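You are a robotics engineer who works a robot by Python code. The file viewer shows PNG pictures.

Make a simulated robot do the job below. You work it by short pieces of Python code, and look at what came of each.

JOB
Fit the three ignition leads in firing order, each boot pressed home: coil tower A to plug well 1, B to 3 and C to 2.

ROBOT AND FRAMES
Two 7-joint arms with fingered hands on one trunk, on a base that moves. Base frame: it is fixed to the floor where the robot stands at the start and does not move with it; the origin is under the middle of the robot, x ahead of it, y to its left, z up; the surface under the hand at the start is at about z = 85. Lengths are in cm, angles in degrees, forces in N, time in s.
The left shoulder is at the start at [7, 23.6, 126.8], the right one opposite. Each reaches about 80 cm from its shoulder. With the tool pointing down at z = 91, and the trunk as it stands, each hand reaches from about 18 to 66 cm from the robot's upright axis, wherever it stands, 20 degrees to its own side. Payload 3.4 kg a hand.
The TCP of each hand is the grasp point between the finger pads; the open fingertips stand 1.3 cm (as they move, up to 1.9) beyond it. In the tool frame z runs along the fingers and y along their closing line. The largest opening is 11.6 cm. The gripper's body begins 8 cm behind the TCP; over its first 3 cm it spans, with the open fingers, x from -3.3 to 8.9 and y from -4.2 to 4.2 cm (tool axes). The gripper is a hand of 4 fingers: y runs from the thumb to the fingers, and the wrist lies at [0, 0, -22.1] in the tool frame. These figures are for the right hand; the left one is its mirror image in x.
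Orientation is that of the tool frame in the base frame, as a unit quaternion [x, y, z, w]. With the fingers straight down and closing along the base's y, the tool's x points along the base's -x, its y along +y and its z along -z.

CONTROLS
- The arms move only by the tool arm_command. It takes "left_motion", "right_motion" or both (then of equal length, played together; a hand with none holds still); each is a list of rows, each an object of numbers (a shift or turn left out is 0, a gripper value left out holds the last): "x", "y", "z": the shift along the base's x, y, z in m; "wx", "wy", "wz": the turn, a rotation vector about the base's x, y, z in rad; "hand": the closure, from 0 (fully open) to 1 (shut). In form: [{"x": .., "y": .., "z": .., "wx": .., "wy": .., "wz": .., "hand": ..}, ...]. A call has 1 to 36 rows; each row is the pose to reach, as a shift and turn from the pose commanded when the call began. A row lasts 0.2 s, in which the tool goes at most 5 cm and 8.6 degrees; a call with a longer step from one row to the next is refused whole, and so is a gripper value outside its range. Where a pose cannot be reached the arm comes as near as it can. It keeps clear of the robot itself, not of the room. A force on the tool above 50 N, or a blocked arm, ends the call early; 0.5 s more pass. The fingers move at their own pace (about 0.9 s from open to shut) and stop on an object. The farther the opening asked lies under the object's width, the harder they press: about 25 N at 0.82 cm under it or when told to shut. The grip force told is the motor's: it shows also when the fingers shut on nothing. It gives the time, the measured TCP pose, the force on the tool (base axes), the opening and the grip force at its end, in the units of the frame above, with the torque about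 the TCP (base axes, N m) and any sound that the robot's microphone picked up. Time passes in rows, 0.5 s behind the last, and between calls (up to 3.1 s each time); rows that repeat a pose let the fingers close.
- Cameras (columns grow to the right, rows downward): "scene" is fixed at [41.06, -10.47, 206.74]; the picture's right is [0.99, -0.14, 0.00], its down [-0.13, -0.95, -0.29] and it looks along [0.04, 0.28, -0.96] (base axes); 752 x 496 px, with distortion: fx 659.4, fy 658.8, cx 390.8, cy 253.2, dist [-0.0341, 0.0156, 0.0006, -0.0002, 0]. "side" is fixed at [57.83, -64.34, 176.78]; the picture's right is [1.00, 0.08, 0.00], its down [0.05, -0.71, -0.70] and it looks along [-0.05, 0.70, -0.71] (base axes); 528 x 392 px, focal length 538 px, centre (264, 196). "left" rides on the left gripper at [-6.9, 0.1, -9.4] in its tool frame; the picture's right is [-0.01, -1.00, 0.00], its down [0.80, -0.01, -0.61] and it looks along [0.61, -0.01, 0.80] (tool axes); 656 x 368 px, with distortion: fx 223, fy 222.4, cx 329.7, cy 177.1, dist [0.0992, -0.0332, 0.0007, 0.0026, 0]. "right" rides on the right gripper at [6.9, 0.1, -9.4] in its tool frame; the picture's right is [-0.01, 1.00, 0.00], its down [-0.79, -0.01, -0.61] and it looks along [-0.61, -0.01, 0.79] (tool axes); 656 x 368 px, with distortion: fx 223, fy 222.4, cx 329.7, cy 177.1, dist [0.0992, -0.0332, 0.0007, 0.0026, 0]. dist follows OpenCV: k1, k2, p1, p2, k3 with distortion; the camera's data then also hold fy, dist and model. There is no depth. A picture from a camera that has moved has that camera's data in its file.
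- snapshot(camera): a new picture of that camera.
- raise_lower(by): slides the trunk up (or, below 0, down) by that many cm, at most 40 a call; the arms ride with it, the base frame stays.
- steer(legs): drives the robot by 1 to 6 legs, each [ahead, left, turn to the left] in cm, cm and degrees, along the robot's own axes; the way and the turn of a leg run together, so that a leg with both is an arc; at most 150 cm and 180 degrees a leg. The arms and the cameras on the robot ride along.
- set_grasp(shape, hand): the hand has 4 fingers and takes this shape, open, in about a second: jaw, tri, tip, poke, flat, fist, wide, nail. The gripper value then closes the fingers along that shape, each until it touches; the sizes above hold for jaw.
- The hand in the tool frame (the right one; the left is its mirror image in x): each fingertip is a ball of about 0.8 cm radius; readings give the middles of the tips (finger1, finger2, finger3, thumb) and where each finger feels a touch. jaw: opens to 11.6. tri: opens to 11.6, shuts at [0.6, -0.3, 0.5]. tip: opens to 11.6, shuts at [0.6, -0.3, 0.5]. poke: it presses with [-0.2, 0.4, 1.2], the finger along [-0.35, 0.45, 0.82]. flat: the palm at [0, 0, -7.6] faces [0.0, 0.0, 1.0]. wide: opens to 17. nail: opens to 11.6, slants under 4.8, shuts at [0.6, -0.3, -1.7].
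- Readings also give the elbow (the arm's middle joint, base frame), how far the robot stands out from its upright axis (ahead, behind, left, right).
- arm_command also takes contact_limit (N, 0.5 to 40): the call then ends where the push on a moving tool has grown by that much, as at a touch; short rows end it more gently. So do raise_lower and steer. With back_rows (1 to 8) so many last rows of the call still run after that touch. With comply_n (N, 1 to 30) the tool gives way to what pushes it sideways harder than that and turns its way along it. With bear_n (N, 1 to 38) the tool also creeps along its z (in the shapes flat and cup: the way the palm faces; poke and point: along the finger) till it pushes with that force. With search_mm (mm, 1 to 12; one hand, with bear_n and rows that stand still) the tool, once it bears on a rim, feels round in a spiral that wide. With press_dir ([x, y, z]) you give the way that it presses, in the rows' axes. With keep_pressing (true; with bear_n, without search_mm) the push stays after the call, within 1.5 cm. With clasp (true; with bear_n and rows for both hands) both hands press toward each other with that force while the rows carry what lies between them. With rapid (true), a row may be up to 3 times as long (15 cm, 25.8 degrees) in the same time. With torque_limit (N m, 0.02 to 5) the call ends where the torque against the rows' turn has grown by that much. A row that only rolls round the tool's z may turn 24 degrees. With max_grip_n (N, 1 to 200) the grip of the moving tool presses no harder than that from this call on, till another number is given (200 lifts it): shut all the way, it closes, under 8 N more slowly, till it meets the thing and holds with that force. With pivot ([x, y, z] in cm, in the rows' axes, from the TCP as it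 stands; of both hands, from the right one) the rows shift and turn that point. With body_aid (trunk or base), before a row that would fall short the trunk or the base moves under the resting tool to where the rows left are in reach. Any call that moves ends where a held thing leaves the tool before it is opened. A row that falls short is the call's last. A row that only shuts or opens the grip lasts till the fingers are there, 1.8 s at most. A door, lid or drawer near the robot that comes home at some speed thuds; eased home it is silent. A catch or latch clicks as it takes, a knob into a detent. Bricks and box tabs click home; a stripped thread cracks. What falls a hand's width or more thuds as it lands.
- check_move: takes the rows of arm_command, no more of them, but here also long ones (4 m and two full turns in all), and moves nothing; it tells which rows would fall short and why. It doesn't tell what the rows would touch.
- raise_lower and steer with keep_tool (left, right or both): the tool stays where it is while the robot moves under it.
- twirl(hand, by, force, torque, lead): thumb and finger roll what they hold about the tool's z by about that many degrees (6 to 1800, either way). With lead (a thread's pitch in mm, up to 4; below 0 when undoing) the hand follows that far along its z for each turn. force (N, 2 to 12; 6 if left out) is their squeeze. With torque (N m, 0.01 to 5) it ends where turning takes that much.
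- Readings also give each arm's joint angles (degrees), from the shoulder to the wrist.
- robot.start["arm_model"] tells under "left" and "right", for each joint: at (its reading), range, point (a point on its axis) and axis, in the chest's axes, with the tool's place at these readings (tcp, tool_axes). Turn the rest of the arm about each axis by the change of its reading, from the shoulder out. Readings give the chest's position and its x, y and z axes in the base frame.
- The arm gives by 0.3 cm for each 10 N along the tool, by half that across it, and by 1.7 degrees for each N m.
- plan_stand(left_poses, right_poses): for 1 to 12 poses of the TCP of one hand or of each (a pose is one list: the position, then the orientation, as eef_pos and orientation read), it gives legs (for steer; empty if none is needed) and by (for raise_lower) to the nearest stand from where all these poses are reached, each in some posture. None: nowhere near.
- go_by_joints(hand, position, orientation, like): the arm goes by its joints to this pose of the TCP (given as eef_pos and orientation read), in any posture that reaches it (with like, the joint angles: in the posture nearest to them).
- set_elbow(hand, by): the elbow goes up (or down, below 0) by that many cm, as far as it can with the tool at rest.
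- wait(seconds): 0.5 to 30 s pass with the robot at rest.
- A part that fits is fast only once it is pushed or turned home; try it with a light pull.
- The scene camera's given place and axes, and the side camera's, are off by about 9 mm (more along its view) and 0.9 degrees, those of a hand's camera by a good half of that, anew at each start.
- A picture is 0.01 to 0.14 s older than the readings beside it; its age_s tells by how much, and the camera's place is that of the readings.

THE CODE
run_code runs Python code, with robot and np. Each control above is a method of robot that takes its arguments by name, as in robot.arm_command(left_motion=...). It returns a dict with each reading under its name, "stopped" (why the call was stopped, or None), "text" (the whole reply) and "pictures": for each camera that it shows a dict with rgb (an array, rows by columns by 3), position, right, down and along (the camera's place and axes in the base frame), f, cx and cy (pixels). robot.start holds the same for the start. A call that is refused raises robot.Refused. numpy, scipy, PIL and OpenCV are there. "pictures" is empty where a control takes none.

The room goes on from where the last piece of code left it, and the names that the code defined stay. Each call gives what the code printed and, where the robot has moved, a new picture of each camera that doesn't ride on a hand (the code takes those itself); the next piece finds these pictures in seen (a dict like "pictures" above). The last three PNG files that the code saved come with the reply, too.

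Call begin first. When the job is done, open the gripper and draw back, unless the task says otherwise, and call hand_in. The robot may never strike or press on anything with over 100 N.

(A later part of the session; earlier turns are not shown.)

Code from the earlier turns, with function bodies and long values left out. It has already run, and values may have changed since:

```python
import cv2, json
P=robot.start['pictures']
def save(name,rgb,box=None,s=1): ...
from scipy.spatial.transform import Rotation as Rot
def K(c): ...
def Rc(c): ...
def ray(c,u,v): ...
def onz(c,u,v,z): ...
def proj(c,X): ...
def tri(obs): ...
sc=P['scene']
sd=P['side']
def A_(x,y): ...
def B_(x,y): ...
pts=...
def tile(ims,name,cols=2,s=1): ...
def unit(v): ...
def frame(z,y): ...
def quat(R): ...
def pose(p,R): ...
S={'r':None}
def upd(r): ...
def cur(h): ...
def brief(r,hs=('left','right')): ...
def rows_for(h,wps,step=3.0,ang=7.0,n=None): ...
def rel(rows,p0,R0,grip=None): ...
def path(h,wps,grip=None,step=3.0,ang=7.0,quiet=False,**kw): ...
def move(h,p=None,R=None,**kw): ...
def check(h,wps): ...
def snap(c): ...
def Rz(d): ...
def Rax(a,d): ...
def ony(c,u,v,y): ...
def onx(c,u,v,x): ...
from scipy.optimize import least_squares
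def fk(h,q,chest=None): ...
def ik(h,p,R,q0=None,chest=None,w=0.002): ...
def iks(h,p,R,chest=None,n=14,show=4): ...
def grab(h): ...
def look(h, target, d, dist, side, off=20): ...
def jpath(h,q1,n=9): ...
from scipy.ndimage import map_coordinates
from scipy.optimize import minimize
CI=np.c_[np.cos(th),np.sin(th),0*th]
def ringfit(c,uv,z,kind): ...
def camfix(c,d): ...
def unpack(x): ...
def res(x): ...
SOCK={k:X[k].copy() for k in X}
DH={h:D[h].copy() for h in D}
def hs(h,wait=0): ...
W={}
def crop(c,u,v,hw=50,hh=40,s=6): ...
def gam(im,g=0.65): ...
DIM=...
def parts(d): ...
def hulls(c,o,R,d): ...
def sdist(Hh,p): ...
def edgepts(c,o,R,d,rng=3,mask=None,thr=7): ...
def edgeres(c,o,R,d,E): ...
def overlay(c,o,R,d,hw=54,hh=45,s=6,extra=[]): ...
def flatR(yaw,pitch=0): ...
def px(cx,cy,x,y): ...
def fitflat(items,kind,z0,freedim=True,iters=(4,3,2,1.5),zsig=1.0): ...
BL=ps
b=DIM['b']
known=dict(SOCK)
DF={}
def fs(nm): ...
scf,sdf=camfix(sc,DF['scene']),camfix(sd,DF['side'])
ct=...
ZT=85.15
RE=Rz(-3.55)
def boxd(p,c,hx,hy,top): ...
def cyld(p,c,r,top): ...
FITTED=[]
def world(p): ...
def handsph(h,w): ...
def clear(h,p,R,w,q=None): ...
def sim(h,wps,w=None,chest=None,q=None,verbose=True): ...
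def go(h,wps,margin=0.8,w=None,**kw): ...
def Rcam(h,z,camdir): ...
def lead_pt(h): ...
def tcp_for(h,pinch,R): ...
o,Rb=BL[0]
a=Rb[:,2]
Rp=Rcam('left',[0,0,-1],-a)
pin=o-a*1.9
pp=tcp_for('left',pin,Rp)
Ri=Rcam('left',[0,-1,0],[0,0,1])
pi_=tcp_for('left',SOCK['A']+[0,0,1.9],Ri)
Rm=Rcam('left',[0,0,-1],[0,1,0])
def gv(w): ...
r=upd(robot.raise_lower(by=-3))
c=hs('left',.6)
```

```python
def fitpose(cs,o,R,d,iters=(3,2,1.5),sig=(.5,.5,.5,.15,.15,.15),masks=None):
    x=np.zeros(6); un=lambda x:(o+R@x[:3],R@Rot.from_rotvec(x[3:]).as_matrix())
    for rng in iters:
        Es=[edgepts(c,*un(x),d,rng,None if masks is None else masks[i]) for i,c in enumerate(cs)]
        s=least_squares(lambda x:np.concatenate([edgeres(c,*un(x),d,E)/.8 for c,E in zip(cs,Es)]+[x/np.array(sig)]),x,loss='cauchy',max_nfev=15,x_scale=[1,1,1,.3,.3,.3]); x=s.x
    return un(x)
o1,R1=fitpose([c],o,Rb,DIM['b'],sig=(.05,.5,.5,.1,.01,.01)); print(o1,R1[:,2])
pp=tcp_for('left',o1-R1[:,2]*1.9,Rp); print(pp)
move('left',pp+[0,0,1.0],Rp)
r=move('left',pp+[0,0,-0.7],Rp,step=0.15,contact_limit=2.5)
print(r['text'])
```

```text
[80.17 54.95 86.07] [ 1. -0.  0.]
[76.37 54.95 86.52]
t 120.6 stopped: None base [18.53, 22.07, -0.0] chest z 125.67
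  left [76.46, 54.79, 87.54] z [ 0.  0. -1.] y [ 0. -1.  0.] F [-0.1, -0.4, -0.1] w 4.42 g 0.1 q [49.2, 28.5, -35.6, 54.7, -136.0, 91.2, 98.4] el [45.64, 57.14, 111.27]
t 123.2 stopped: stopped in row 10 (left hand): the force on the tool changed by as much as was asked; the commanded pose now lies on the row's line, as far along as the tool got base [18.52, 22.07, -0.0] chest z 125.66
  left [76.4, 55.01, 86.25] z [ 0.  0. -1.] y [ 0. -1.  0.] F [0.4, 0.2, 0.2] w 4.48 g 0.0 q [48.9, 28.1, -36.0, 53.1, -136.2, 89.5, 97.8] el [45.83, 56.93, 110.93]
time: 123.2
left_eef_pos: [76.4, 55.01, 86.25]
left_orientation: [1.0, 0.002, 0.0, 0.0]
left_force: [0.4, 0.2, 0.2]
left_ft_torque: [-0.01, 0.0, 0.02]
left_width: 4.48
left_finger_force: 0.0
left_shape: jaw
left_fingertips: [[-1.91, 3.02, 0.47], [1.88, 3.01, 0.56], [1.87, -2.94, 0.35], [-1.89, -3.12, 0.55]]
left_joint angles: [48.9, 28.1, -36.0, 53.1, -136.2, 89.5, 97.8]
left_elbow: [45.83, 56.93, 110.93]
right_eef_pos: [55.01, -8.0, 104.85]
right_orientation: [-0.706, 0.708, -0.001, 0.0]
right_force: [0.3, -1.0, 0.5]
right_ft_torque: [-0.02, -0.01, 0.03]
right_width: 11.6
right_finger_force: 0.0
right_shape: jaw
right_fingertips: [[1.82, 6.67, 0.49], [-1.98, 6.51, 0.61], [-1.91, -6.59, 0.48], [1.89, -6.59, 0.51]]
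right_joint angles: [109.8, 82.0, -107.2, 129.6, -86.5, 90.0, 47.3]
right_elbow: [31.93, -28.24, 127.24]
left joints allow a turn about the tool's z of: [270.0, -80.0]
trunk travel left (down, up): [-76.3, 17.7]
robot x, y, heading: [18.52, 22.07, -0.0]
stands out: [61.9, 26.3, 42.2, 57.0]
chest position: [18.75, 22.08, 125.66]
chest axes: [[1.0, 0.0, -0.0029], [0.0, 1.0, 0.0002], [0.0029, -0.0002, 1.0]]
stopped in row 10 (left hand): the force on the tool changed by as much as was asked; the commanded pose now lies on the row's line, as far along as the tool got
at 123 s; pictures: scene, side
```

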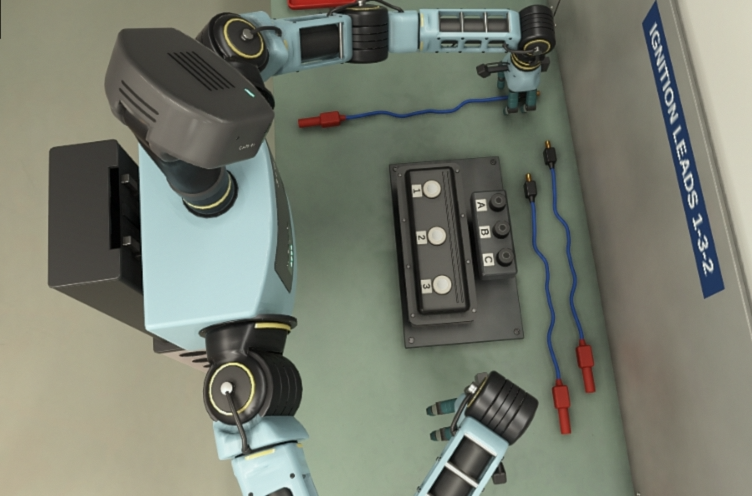

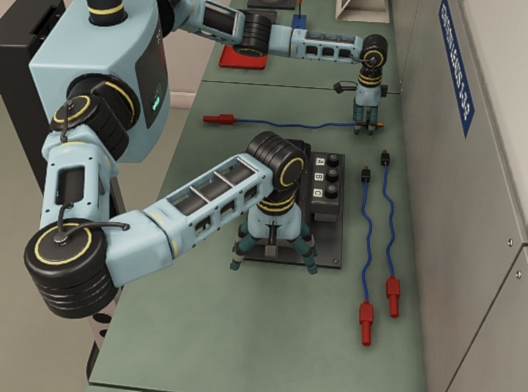

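```python
ZT=85.0
def shift(h,d,n=2,grip=None,rv=None,**kw):
    rows=[]
    for i in range(1,n+1):
        o=dict(x=d[0]/100*i/n,y=d[1]/100*i/n,z=d[2]/100*i/n)
        if rv is not None: o.update(wx=rv[0]*i/n,wy=rv[1]*i/n,wz=rv[2]*i/n)
        if grip is not None: o['hand']=grip
        rows.append({k:float(v) for k,v in o.items()})
    return upd(robot.arm_command(**{h+'_motion':rows},**kw))
def setw(h,ws,**kw):
    r=upd(robot.arm_command(**{h+'_motion':[{'hand':gv(w)} for w in ws]},**kw)); brief(r,[h]); print('  tips',r[h+'_fingertips']); return r
shift('left',[0,0,.22])
r=setw('left',[3.5,2.8,2.3,1.9,1.5,1.15,1.15,1.15])
c0=hs('left')
r=shift('left',[0,0,4],n=5); brief(r,['left']); print(r['left_fingertips'])
c1=hs('left',.5)
tile([gam(crop(c0,329,180,110,70,3)),gam(crop(c1,329,180,110,70,3))],'a.png')
```

```text
t 126.7 stopped: None base [18.52, 22.07, -0.0] chest z 125.67
  left [76.45, 54.99, 86.53] z [ 0.  0. -1.] y [ 0. -1.  0.] F [0.03, -0.06, 0.24] w 1.75 g 18.5 q [48.9, 28.2, -36.0, 53.4, -136.1, 89.7, 97.9] el [45.75, 56.9, 110.94]
  >> left_touch: [-, [1.94, 0.97, 0.4], [1.85, -1.19, 0.4], -]
  tips [[-1.9, 0.72, 0.17], [1.83, 1.57, 0.34], [1.93, -1.67, 0.39], [-1.87, -1.35, 0.25]]
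t 128.2 stopped: None base [18.52, 22.07, -0.0] chest z 125.67
  left [76.28, 55.06, 90.66] z [ 0.  0. -1.] y [ 0. -1.  0.] F [0.3, -0.4, -0.2] w 1.67 g 16.3 q [50.3, 30.6, -35.2, 59.4, -134.6, 95.5, 99.9] el [45.98, 57.74, 111.64]
  >> left_touch: [-, [1.87, 1.06, 0.45], [1.79, -1.22, 0.42], -]
[[-1.9, 0.72, 0.17], [1.83, 1.57, 0.34], [1.98, -1.61, 0.5], [-1.87, -1.35, 0.25]]
at 129 s; pictures: scene, side, a.png
```

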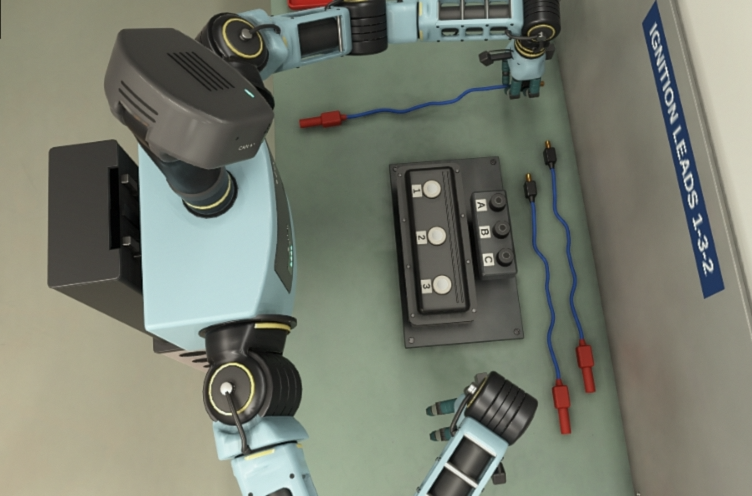

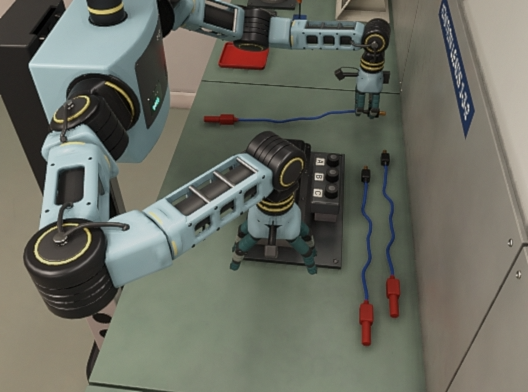

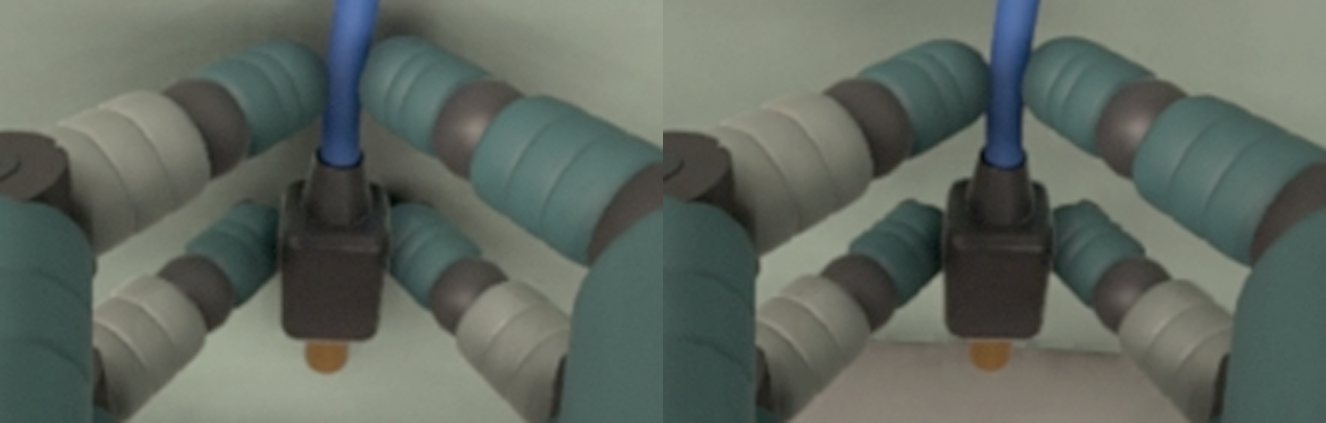

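```python
def intool(c,o,R): p,Rt=c['tcp']; return Rt.T@(o-p),Rt.T@R
def fromtool(tcp,ot,Rt_): p,Rt=tcp; return p+Rt@ot,Rt@Rt_
def fingermask(c):
    im=c['rgb'].astype(float); hsv=cv2.cvtColor(c['rgb'],cv2.COLOR_RGB2HSV)
    m=((hsv[...,0]>65)&(hsv[...,0]<100)&(hsv[...,1]>60)).astype(np.uint8)
    m=cv2.morphologyEx(m,cv2.MORPH_OPEN,np.ones((3,3),np.uint8)); return cv2.dilate(m,np.ones((5,5),np.uint8))>0
HB=intool(c0,np.r_[o1[:2],86.0],R1); print(HB[0],HB[1][:,2])
for c in (c0,c1):
    o,R=fitpose([c],*fromtool(c['tcp'],*HB),DIM['b'],masks=[fingermask(c)]); t=intool(c,o,R); print(t[0],t[1][:,2],'tip',t[0]+t[1][:,2]*1.75)
HB=t; ims=[overlay(c1,o,R,DIM['b'])]
r=go('left',[([72,53,100],Rp),([66,44,105],Ri)],step=2,ang=5)
print(r['left_fingertips'])
c=hs('left',.5)
o,R=fitpose([c],*fromtool(c['tcp'],*HB),DIM['b'],masks=[fingermask(c)]); t=intool(c,o,R); print(t[0],t[1][:,2],'tip',t[0]+t[1][:,2]*1.75)
ims.append(overlay(c,o,R,DIM['b'])); tile(ims,'b.png'); save('a.png',c['rgb'],None,2)
```

```text
[3.72 0.06 0.53] [ 1.  0. -0.]
[4.02 0.18 0.56] [1.   0.05 0.03] tip [5.77 0.26 0.61]
[4.04 0.08 0.6 ] [1.   0.04 0.05] tip [5.78 0.16 0.69]
t 135.8 stopped: None base [18.52, 22.07, -0.0] chest z 125.53
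  left [66.09, 43.97, 104.97] z [ 0. -1.  0.] y [1. 0. 0.] F [-0.7, -0.3, -0.8] w 1.67 g 15.9 q [28.4, 53.5, -34.6, 73.7, -29.5, 84.1, 170.6] el [36.05, 66.56, 111.29]
  >> left_touch: [-, [1.87, 1.07, 0.36], [1.88, -1.11, 0.45], -]
[[-1.9, 0.72, 0.17], [1.83, 1.57, 0.34], [1.98, -1.61, 0.5], [-1.87, -1.35, 0.25]]
[ 3.6  -0.03  0.3 ] [1.   0.02 0.06] tip [5.35 0.01 0.41]
at 136 s; pictures: scene, side, b.png, a.png
```

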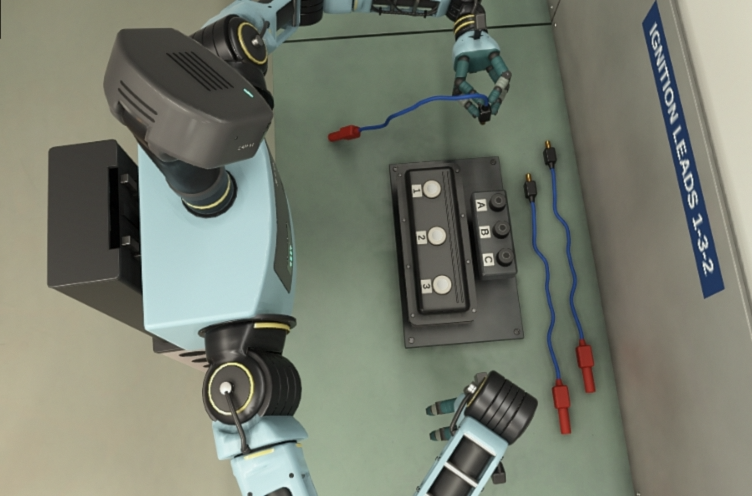

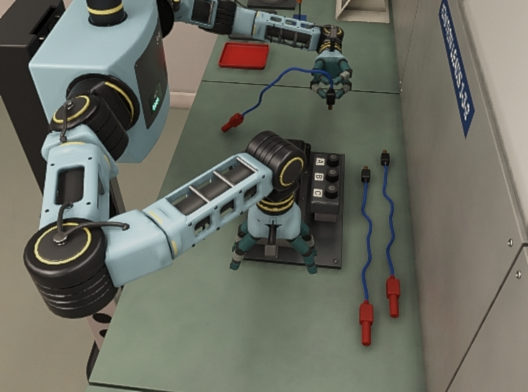

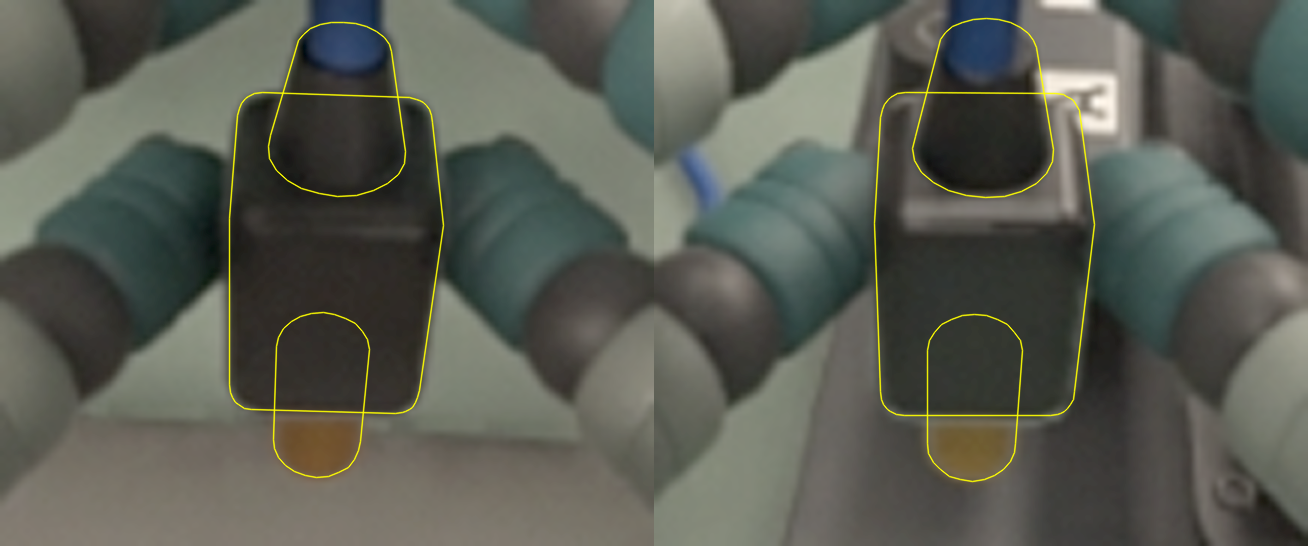

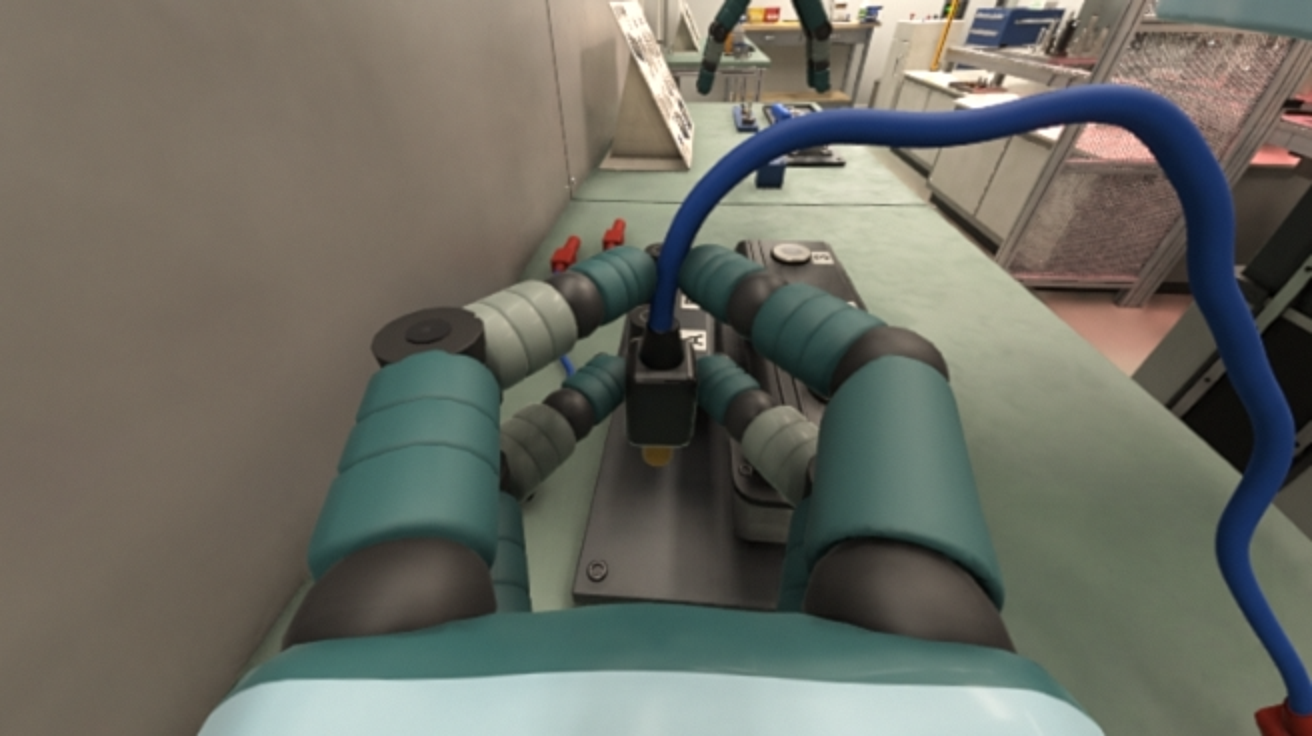

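```python
HB=(np.array([3.78,0.03,0.45]),frame([1,.02,.05],HB[1][:,1]))
def place(h,sock,gap,R,kind,HB):
    tip=HB[0]+HB[1][:,2]*DIM[kind]['Lp']; return SOCK[sock]+[0,0,gap]-R@tip
def upright(R,HB):
    a=R@HB[1][:,2]; ax=np.cross(a,[0,0,-1]); return Rot.from_rotvec(ax/max(np.linalg.norm(ax),1e-9)*np.arcsin(np.linalg.norm(ax))).as_matrix()@R
Ri2=upright(Ri,HB); pt=place('left','A',1.2,Ri2,'b',HB); print(pt,Ri2[:,2])
go('left',[(pt+[0,6,.8],Ri2),(pt,Ri2)],step=1.5)
p,R=look('right',SOCK['A']+[0,0,1],[-.62,-.58,.53],21,[0,0,-1],33); print(p,R[:,2]); sim('right',[(p,R)])
go('right',[(p,R)])
def sockcirc(k): return [SOCK[k]+CI*(0.65 if k in 'ABC' else 0.96)]
cl=hs('left',.5); cr=hs('right')
o,R=fromtool(cl['tcp'],*HB)
tile([overlay(cl,o,R,DIM['b'],extra=sockcirc('A')),overlay(cr,o,R,DIM['b'],extra=sockcirc('A'))],'b.png'); tile([cl['rgb'],cr['rgb']],'a.png')
```

```text
[ 66.69  29.31 103.1 ] [-0.   -1.   -0.05]
t 138.9 stopped: None base [18.52, 22.07, -0.0] chest z 125.67
  left [66.64, 29.34, 103.15] z [-0.01 -1.   -0.05] y [ 1.   -0.   -0.02] F [-1.1, 0.6, -1.0] w 1.67 g 16.3 q [37.6, 46.6, -53.6, 84.8, -31.2, 60.8, 172.9] el [39.14, 63.76, 110.71]
  >> left_touch: [-, [1.89, 0.99, 0.38], [1.85, -1.17, 0.4], -]
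[ 61.11  23.87 102.87] [ 0.31  0.29 -0.91]
   [ 61.1  23.9 102.9] q [  97.   29. -102.  118. -108.   63.  142.] err 0.0 clear (4.5, 'C', 'tip')
t 141.9 stopped: None base [18.52, 22.07, -0.0] chest z 125.64
  right [61.01, 23.9, 102.96] z [ 0.31  0.29 -0.9 ] y [-0.68  0.73  0.  ] F [-0.2, 0.7, 0.1] w 11.6 g 0.1 q [98.8, 29.0, -102.8, 119.5, -107.9, 62.3, 143.3] el [50.41, -12.53, 128.54]
  >> left_touch: [-, [1.78, 0.95, 0.4], [1.83, -1.16, 0.53], -]
at 142 s; pictures: scene, side, b.png, a.png
```

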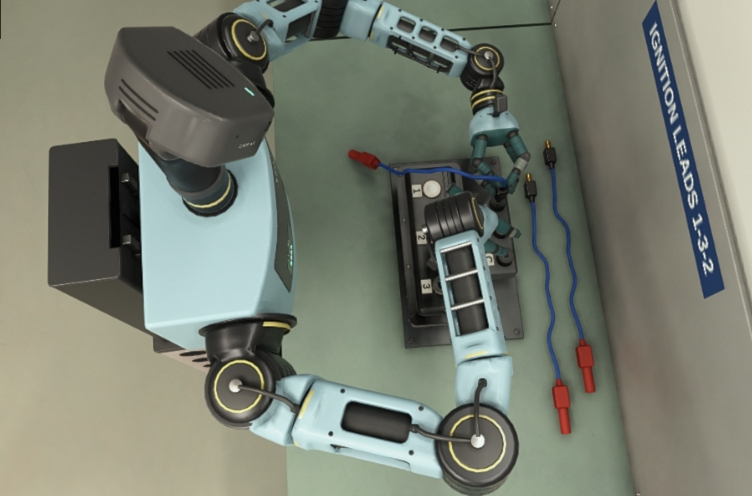

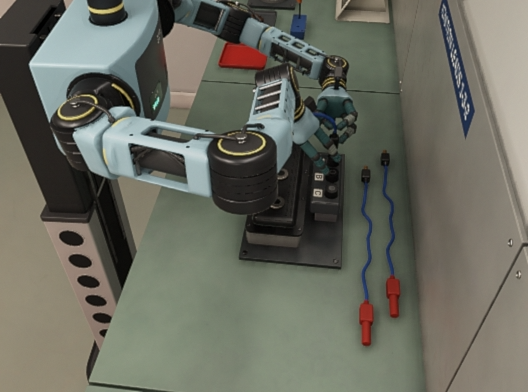

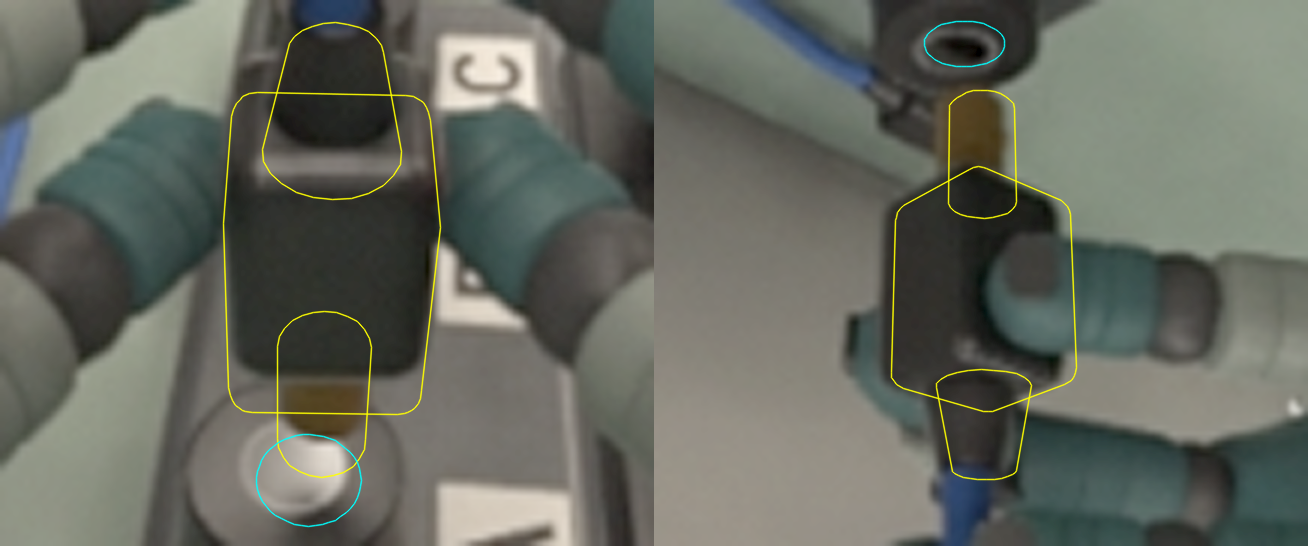

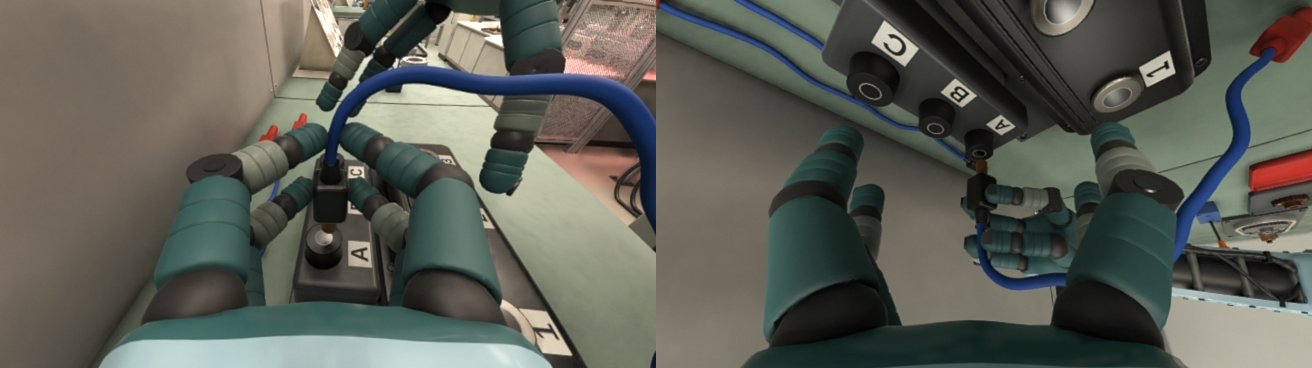

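```python
for c in (c0,c1,cl):
    p,Rt=c['tcp']; print(Rt.T@(c['position']-p), np.degrees(np.arctan2(*(Rt.T@c['along'])[[0,2]])), Rt.T@c['along'], c['age_s'])
print(HB, proj(cl,fromtool(cl['tcp'],*HB)[0]), proj(c1,fromtool(c1['tcp'],*HB)[0]))
r=upd(robot.wait(seconds=1)); brief(r)
cl=hs('left'); cr=hs('right')
p,Rt=cl['tcp']; print(Rt.T@(cl['position']-p),Rt.T@cl['along'])
o,R=fromtool(cl['tcp'],*HB)
tile([overlay(cl,o,R,DIM['b'],extra=sockcirc('A')),overlay(cr,o,R,DIM['b'],extra=sockcirc('A'))],'b.png')
```

```text
[-6.97  0.04 -9.84] 37.64066132652275 [0.61 0.   0.79] 0.018
[-6.89 -0.01 -9.8 ] 37.648603268384825 [0.61 0.   0.79] 0.021
[-7.33 -0.05 -9.59] 37.690153464663226 [0.61 0.   0.79] 0.037
(array([3.78, 0.03, 0.45]), array([[-0.05,  0.02,  1.  ],
       [ 0.01, -1.  ,  0.02],
       [ 1.  ,  0.01,  0.05]])) [[328.65 217.36]] [[329.14 210.39]]
t 143.4 stopped: None base [18.52, 22.07, -0.0] chest z 125.64
  left [66.56, 29.53, 102.99] z [-0.01 -1.   -0.05] y [ 1.   -0.   -0.02] F [-0.01, 0.26, -0.62] w 1.67 g 16.6 q [38.4, 47.0, -54.8, 84.9, -30.3, 60.4, 172.4] el [39.6, 64.26, 110.63]
  right [61.03, 23.89, 102.94] z [ 0.31  0.29 -0.9 ] y [-0.68  0.73 -0.  ] F [-0.33, -0.07, 0.22] w 11.6 g 0.1 q [98.7, 29.1, -102.8, 119.5, -108.1, 62.2, 143.3] el [50.41, -12.53, 128.54]
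  >> left_touch: [-, [1.93, 1.06, 0.41], [1.86, -1.2, 0.38], -]
[-7.34 -0.04 -9.59] [0.61 0.   0.79]
at 143 s; pictures: scene, side, b.png
```

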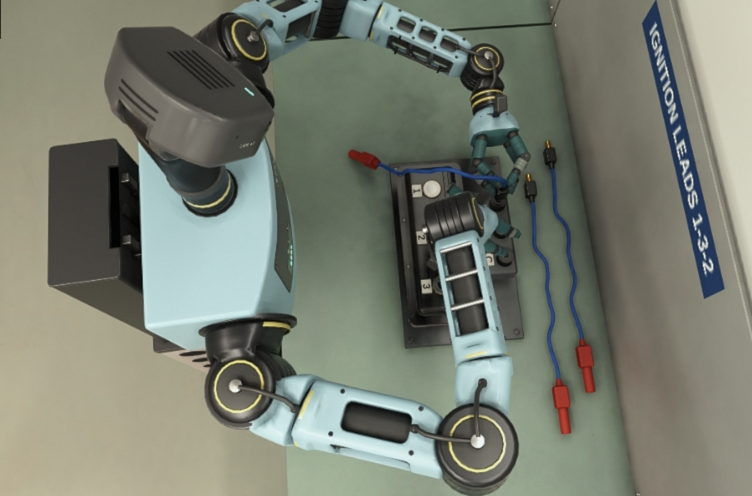

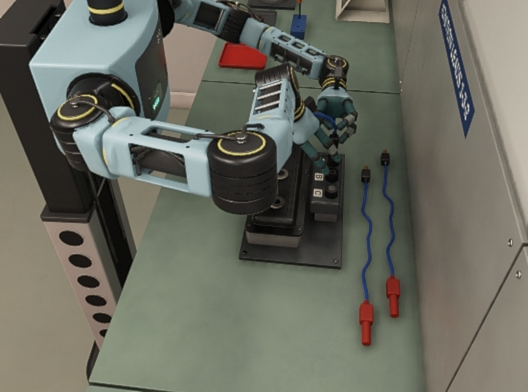

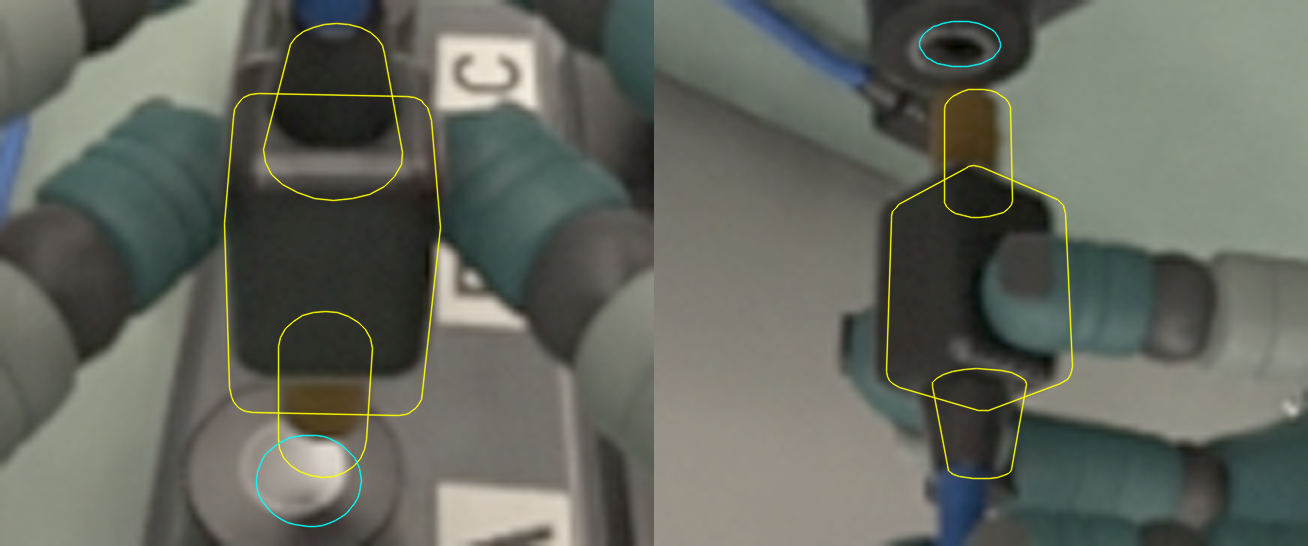

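```python
def ringreg(c,k,mask=None,srch=.4):
    g=np.sqrt(c['rgb'].astype(float).mean(2)); X0=SOCK[k]; t=k in 'ABC'; r=.655 if t else .96
    def samp(X,r):
        p=proj(c,X+CI*r); return map_coordinates(g,[p[:,1],p[:,0]],order=1,mode='nearest'),p
    def f(v):
        X=X0+[v[0],v[1],0]
        if t:
            a,p=samp(X,r); s=np.minimum(a-samp(X,r+.2)[0],1.5)+.5*np.clip(a-samp(X,r-.17)[0],-.3,1.5)
        else:
            a,p=samp(X,1.68); s=np.clip(a-samp(X,1.95)[0],-1,3)+np.clip(samp(X,r+.1)[0]-samp(X,r-.1)[0],-1,3)
        if mask is not None: s=s*~mask[np.clip(p[:,1].round().astype(int),0,g.shape[0]-1),np.clip(p[:,0].round().astype(int),0,g.shape[1]-1)]
        return -s.mean()
    gr=np.arange(-srch,srch+.01,.05); best=min(([a,b] for a in gr for b in gr),key=f)
    s=minimize(f,best,method='Nelder-Mead',options=dict(initial_simplex=np.array(best)+np.r_[np.zeros((1,2)),np.eye(2)*.03],xatol=2e-3,fatol=1e-3))
    return proj(c,X0+[s.x[0],s.x[1],0])[0],s.x,-s.fun
def reg(c,ks,mask=None,verbose=True):
    ob=[(k,)+ringreg(c,k,mask) for k in ks]
    if verbose: print('  reg',[(k,d.round(2),round(s,2)) for k,_,d,s in ob])
    s=least_squares(lambda d:np.concatenate([(proj(camfix(c,d),SOCK[k])[0]-uv)/.3 for k,uv,_,_ in ob]+[d/np.r_[[.15]*3,[.002]*3]]),np.zeros(6),loss='soft_l1',x_scale='jac')
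    return camfix(c,s.x)
def incam(c,o,R): M=Rc(c); return M@(o-c['position']),M@R
def fromcam(c,o,R): M=Rc(c).T; return c['position']+M@o,M@R
o,R=fitpose([c1],*fromtool(c1['tcp'],*HB),DIM['b'],masks=[fingermask(c1)]); CB=incam(c1,o,R)
def measure(ch,co,k,kind,kso,ksh=None,name='b.png',sig=(.3,.3,.3,.08,.08,.04)):
    global CB
    d=DIM[kind]
    def bm(c,o,R):
        m=np.zeros(c['rgb'].shape[:2],np.uint8)
        for Hh in hulls(c,o,R,d): cv2.fillPoly(m,[Hh.round().astype(np.int32)],1)
        return (cv2.dilate(m,np.ones((3,3),np.uint8))>0)|fingermask(c)
    o,R=fromcam(ch,*CB)
    cs=[reg(ch,ksh or [k],bm(ch,o,R))]
    if co is not None: cs.append(reg(co,kso,bm(co,o,R)))
    o,R=fromcam(cs[0],*CB)
    o,R=fitpose(cs,o,R,d,masks=[fingermask(c) for c in cs],sig=sig)
    tip=o+R[:,2]*d['Lp']; print('tip-socket',tip-SOCK[k],'axis',R[:,2],'front gap',round(o[2]-SOCK[k][2],2))
    hw,hh,s=(54,54,6) if kind=='b' else (65,65,5)
    tile([overlay(c,o,R,d,hw,hh,s,extra=sockcirc(k)) for c in cs],name)
    return o,R,cs
o,R,cs=measure(cl,cr,'A','b',['A','B','C'])
```

```text
reg [('A', array([ 0.15, -0.21]), np.float64(1.07))]
  reg [('A', array([0.25, 0.05]), np.float64(1.87)), ('B', array([0.24, 0.03]), np.float64(2.22)), ('C', array([0.23, 0.03]), np.float64(2.25))]
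tip-socket [-0.31 -0.03  1.11] axis [-0. -0. -1.] front gap 2.86
at 143 s; pictures: b.png
```

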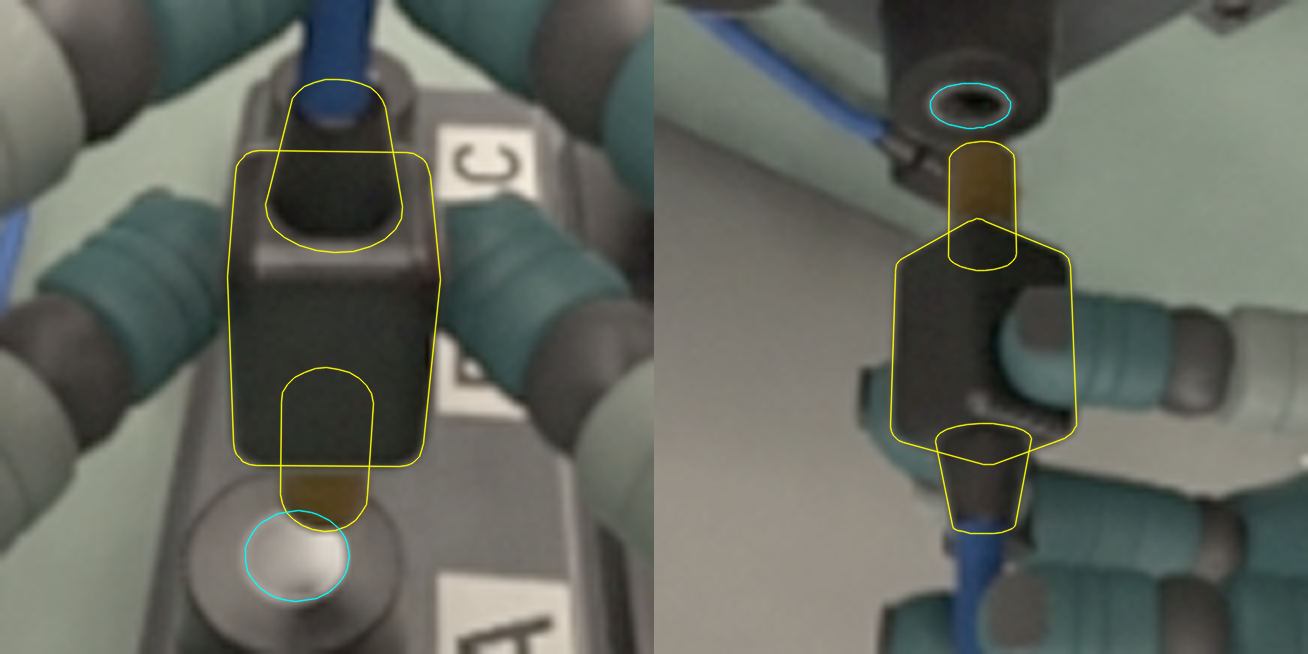

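```python
CB=incam(cs[0],o,R)
r=setw('left',[0.7]*3)
shift('left',[.31,.03,-.7],n=4)
cl=hs('left',.6); cr=hs('right')
o,R,cs=measure(cl,cr,'A','b',['A','B','C'])
```

```text
t 144.4 stopped: None base [18.52, 22.07, -0.0] chest z 125.64
  left [66.57, 29.53, 102.99] z [-0.01 -1.   -0.05] y [ 1.   -0.   -0.02] F [-0.06, 0.12, -0.51] w 1.68 g 25.4 q [38.4, 47.0, -54.8, 84.9, -30.3, 60.4, 172.4] el [39.6, 64.26, 110.63]
  >> left_touch: [-, [1.83, 1.01, 0.35], [1.8, -1.26, 0.41], -]
  tips [[-1.9, 0.72, 0.17], [1.83, 1.57, 0.34], [1.88, -1.67, 0.34], [-1.87, -1.35, 0.25]]
  reg [('A', array([ 0.26, -0.02]), np.float64(1.11))]
  reg [('A', array([0.29, 0.06]), np.float64(1.41)), ('B', array([0.24, 0.03]), np.float64(2.23)), ('C', array([0.22, 0.05]), np.float64(2.25))]
tip-socket [0.07 0.04 0.39] axis [ 0.    0.01 -1.  ] front gap 2.14
at 146 s; pictures: scene, side, b.png
```

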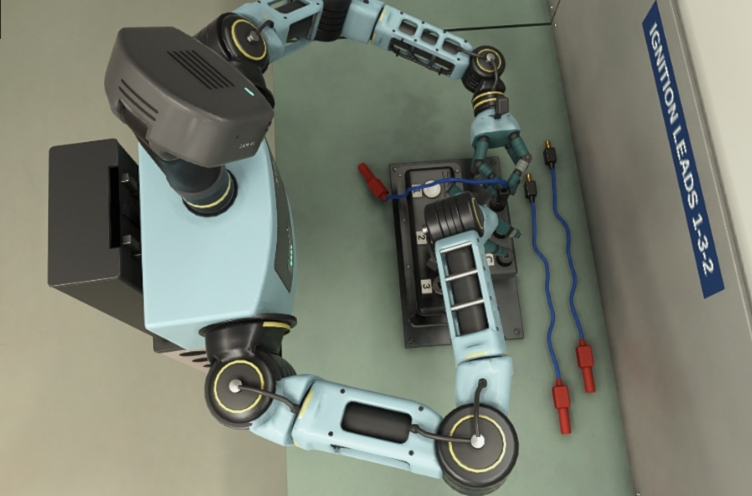

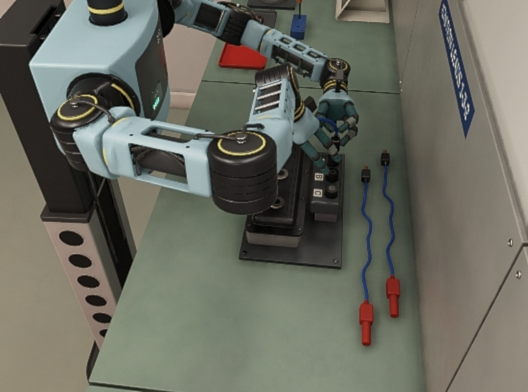

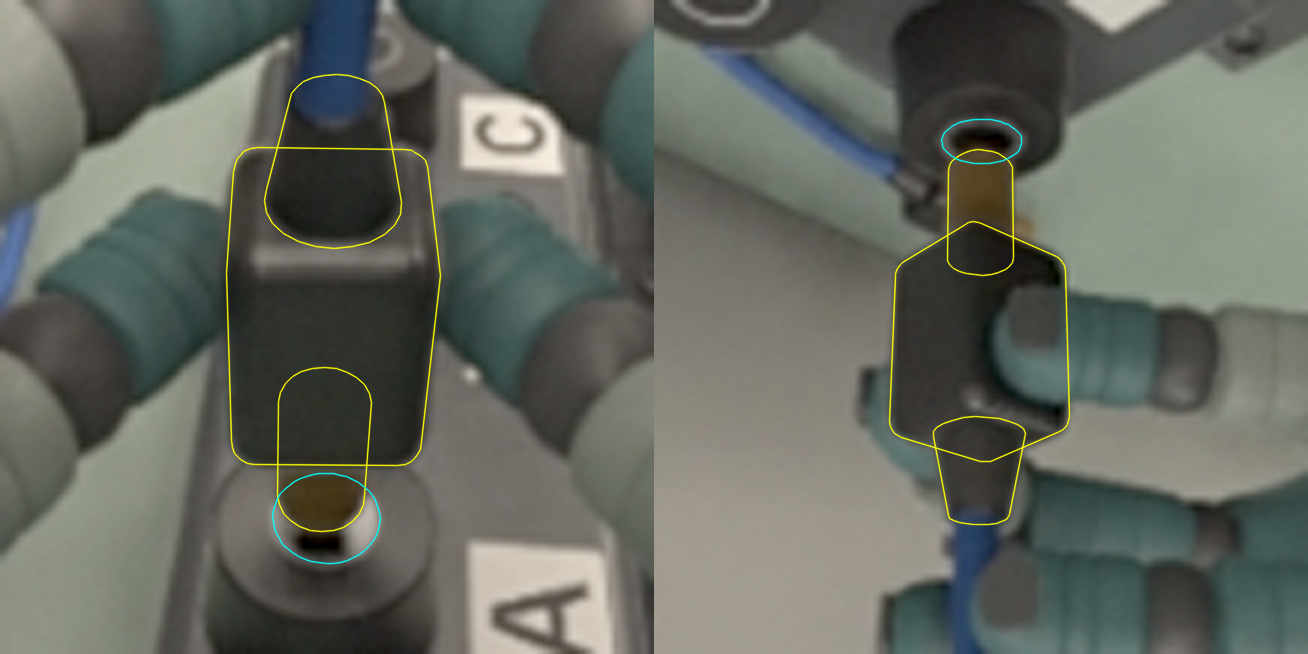

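```python
def sounds(r): return [l for l in r['text'].split('\n') if any(k in l.lower() for k in ['sound','click','thud','hear','snap'])]
def push(h,dz,nsteps,fmax,lim=None):
    for i in range(nsteps):
        rows=[dict(z=-dz/200),dict(z=-dz/100)]+[dict(z=-dz/100)]*3
        r=upd(robot.arm_command(**{h+'_motion':rows},**({} if lim is None else dict(contact_limit=lim))))
        F=np.array(r.get(h+'_mean force',r[h+'_force'])); print(round(dz*(i+1),2),r[h+'_eef_pos'],F,r[h+'_ft_torque'],r[h+'_width'],r[h+'_finger_force'],r['stopped'] or '',sounds(r))
        if r['stopped'] or abs(F[2])>fmax or sounds(r): break
    return r
shift('left',[-.05,-.03,-.1],n=1)
r=push('left',.25,8,7,lim=12)
cl=hs('left'); cr=hs('right')
tile([gam(crop(cl,329,210,54,54)),gam(crop(cr,*proj(cr,SOCK['A']+[0,0,1.5])[0].round(),54,54))],'b.png')
```

```text
0.25 [66.89, 29.38, 102.09] [-0.17  0.41 -0.75] [-0.01, -0.05, -0.01] 1.68 24.5  []
0.5 [67.03, 29.32, 101.77] [-0.31  0.11 -0.64] [0.01, -0.06, -0.03] 1.68 24.7  []
0.75 [66.93, 29.39, 101.35] [-0.39  0.28  0.64] [-0.02, -0.06, -0.01] 1.68 24.8  []
1.0 [67.02, 29.37, 101.33] [0.32 0.28 3.37] [0.0, -0.02, 0.02] 1.68 25.2  []
1.25 [66.93, 29.38, 101.14] [-0.26  0.39  3.31] [0.03, -0.06, 0.0] 1.68 24.9  []
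1.5 [66.92, 29.36, 100.91] [0.16 0.41 3.3 ] [-0.03, -0.03, 0.01] 1.68 25.0  []
1.75 [66.94, 29.46, 100.63] [0.01 0.29 6.27] [0.03, -0.07, 0.0] 1.68 25.3  []
2.0 [66.87, 29.38, 100.75] [ 0.25  0.74 10.87] [0.04, -0.03, -0.04] 1.68 24.8  []
at 157 s; pictures: scene, side, b.png
```

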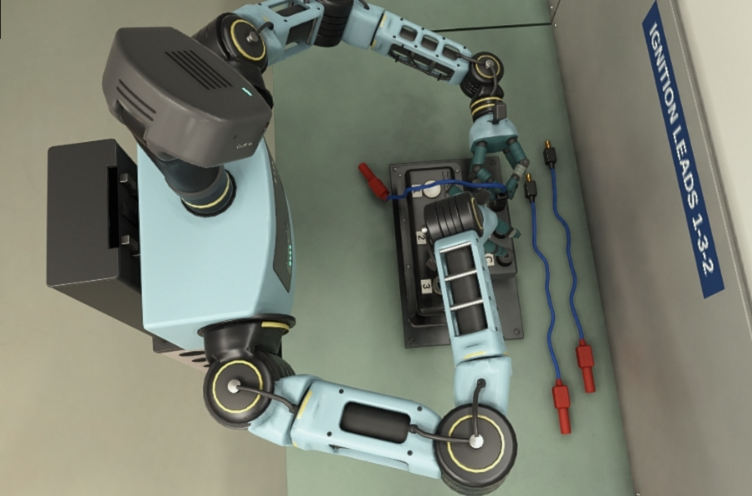

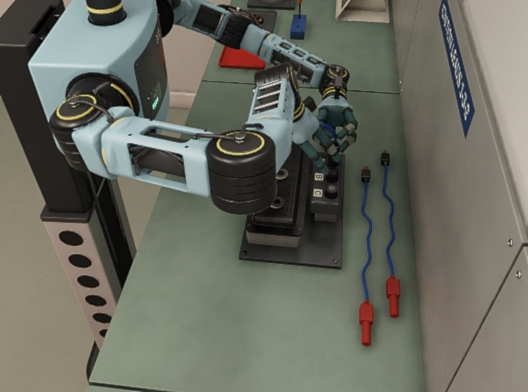

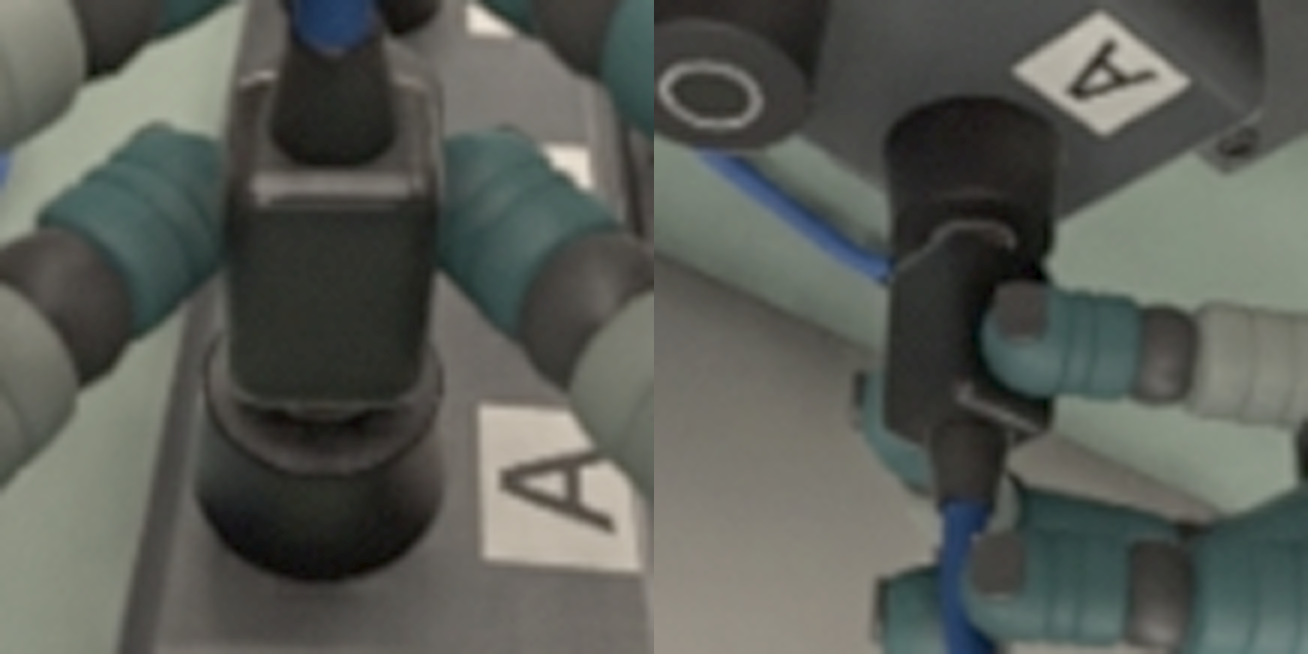

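```python
r=push('left',.2,7,26)
print(r['text'])
cl=hs('left'); cr=hs('right')
tile([gam(crop(cl,329,210,54,54)),gam(crop(cr,*proj(cr,SOCK['A']+[0,0,1.5])[0].round(),54,54))],'b.png')
```

```text
0.2 [66.89, 29.39, 100.53] [ 0.01  1.3  13.91] [0.03, -0.01, 0.0] 1.68 25.0  []
0.4 [67.03, 29.48, 100.27] [-0.43  0.82 10.95] [-0.01, -0.07, 0.03] 1.68 24.9  ['heard: snap']
time: 158.7
left_eef_pos: [67.03, 29.48, 100.27]
left_orientation: [0.507, 0.516, -0.493, 0.483]
left_force: [1.0, 0.8, 9.5]
left_mean force: [-0.43, 0.82, 10.95]
left_ft_torque: [-0.01, -0.07, 0.03]
left_width: 1.68
left_finger_force: 24.9
left_shape: jaw
left_fingertips: [[-1.9, 0.72, 0.17], [1.83, 1.57, 0.34], [1.88, -1.67, 0.34], [-1.87, -1.35, 0.25]]
left_touch: [-, [1.89, 0.97, 0.41], [1.75, -1.15, 0.41], -]
left_joint angles: [37.5, 43.7, -55.6, 78.8, -30.4, 62.8, 168.3]
left_elbow: [39.71, 62.22, 109.56]
right_eef_pos: [60.97, 23.88, 103.02]
right_orientation: [-0.358, 0.908, 0.079, 0.203]
right_force: [1.3, -0.5, -0.3]
right_mean force: [-0.03, 0.04, -0.61]
right_ft_torque: [0.0, 0.01, 0.03]
right_width: 11.6
right_finger_force: 0.1
right_shape: jaw
right_fingertips: [[1.82, 6.67, 0.49], [-1.98, 6.51, 0.61], [-1.91, -6.59, 0.48], [1.89, -6.59, 0.51]]
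right_joint angles: [98.7, 29.1, -102.8, 119.4, -108.0, 62.2, 143.2]
right_elbow: [50.41, -12.53, 128.54]
left joints allow a turn about the tool's z of: [360.0, -40.0]
trunk travel left (down, up): [-76.3, 17.7]
robot x, y, heading: [18.52, 22.07, -0.0]
stands out: [53.9, 26.3, 48.3, 40.7]
chest position: [18.72, 22.12, 125.71]
chest axes: [[1.0, 0.0, -0.0016], [0.0, 1.0, -0.0007], [0.0016, 0.0007, 1.0]]
heard: snap
at 159 s; pictures: scene, side, b.png
```

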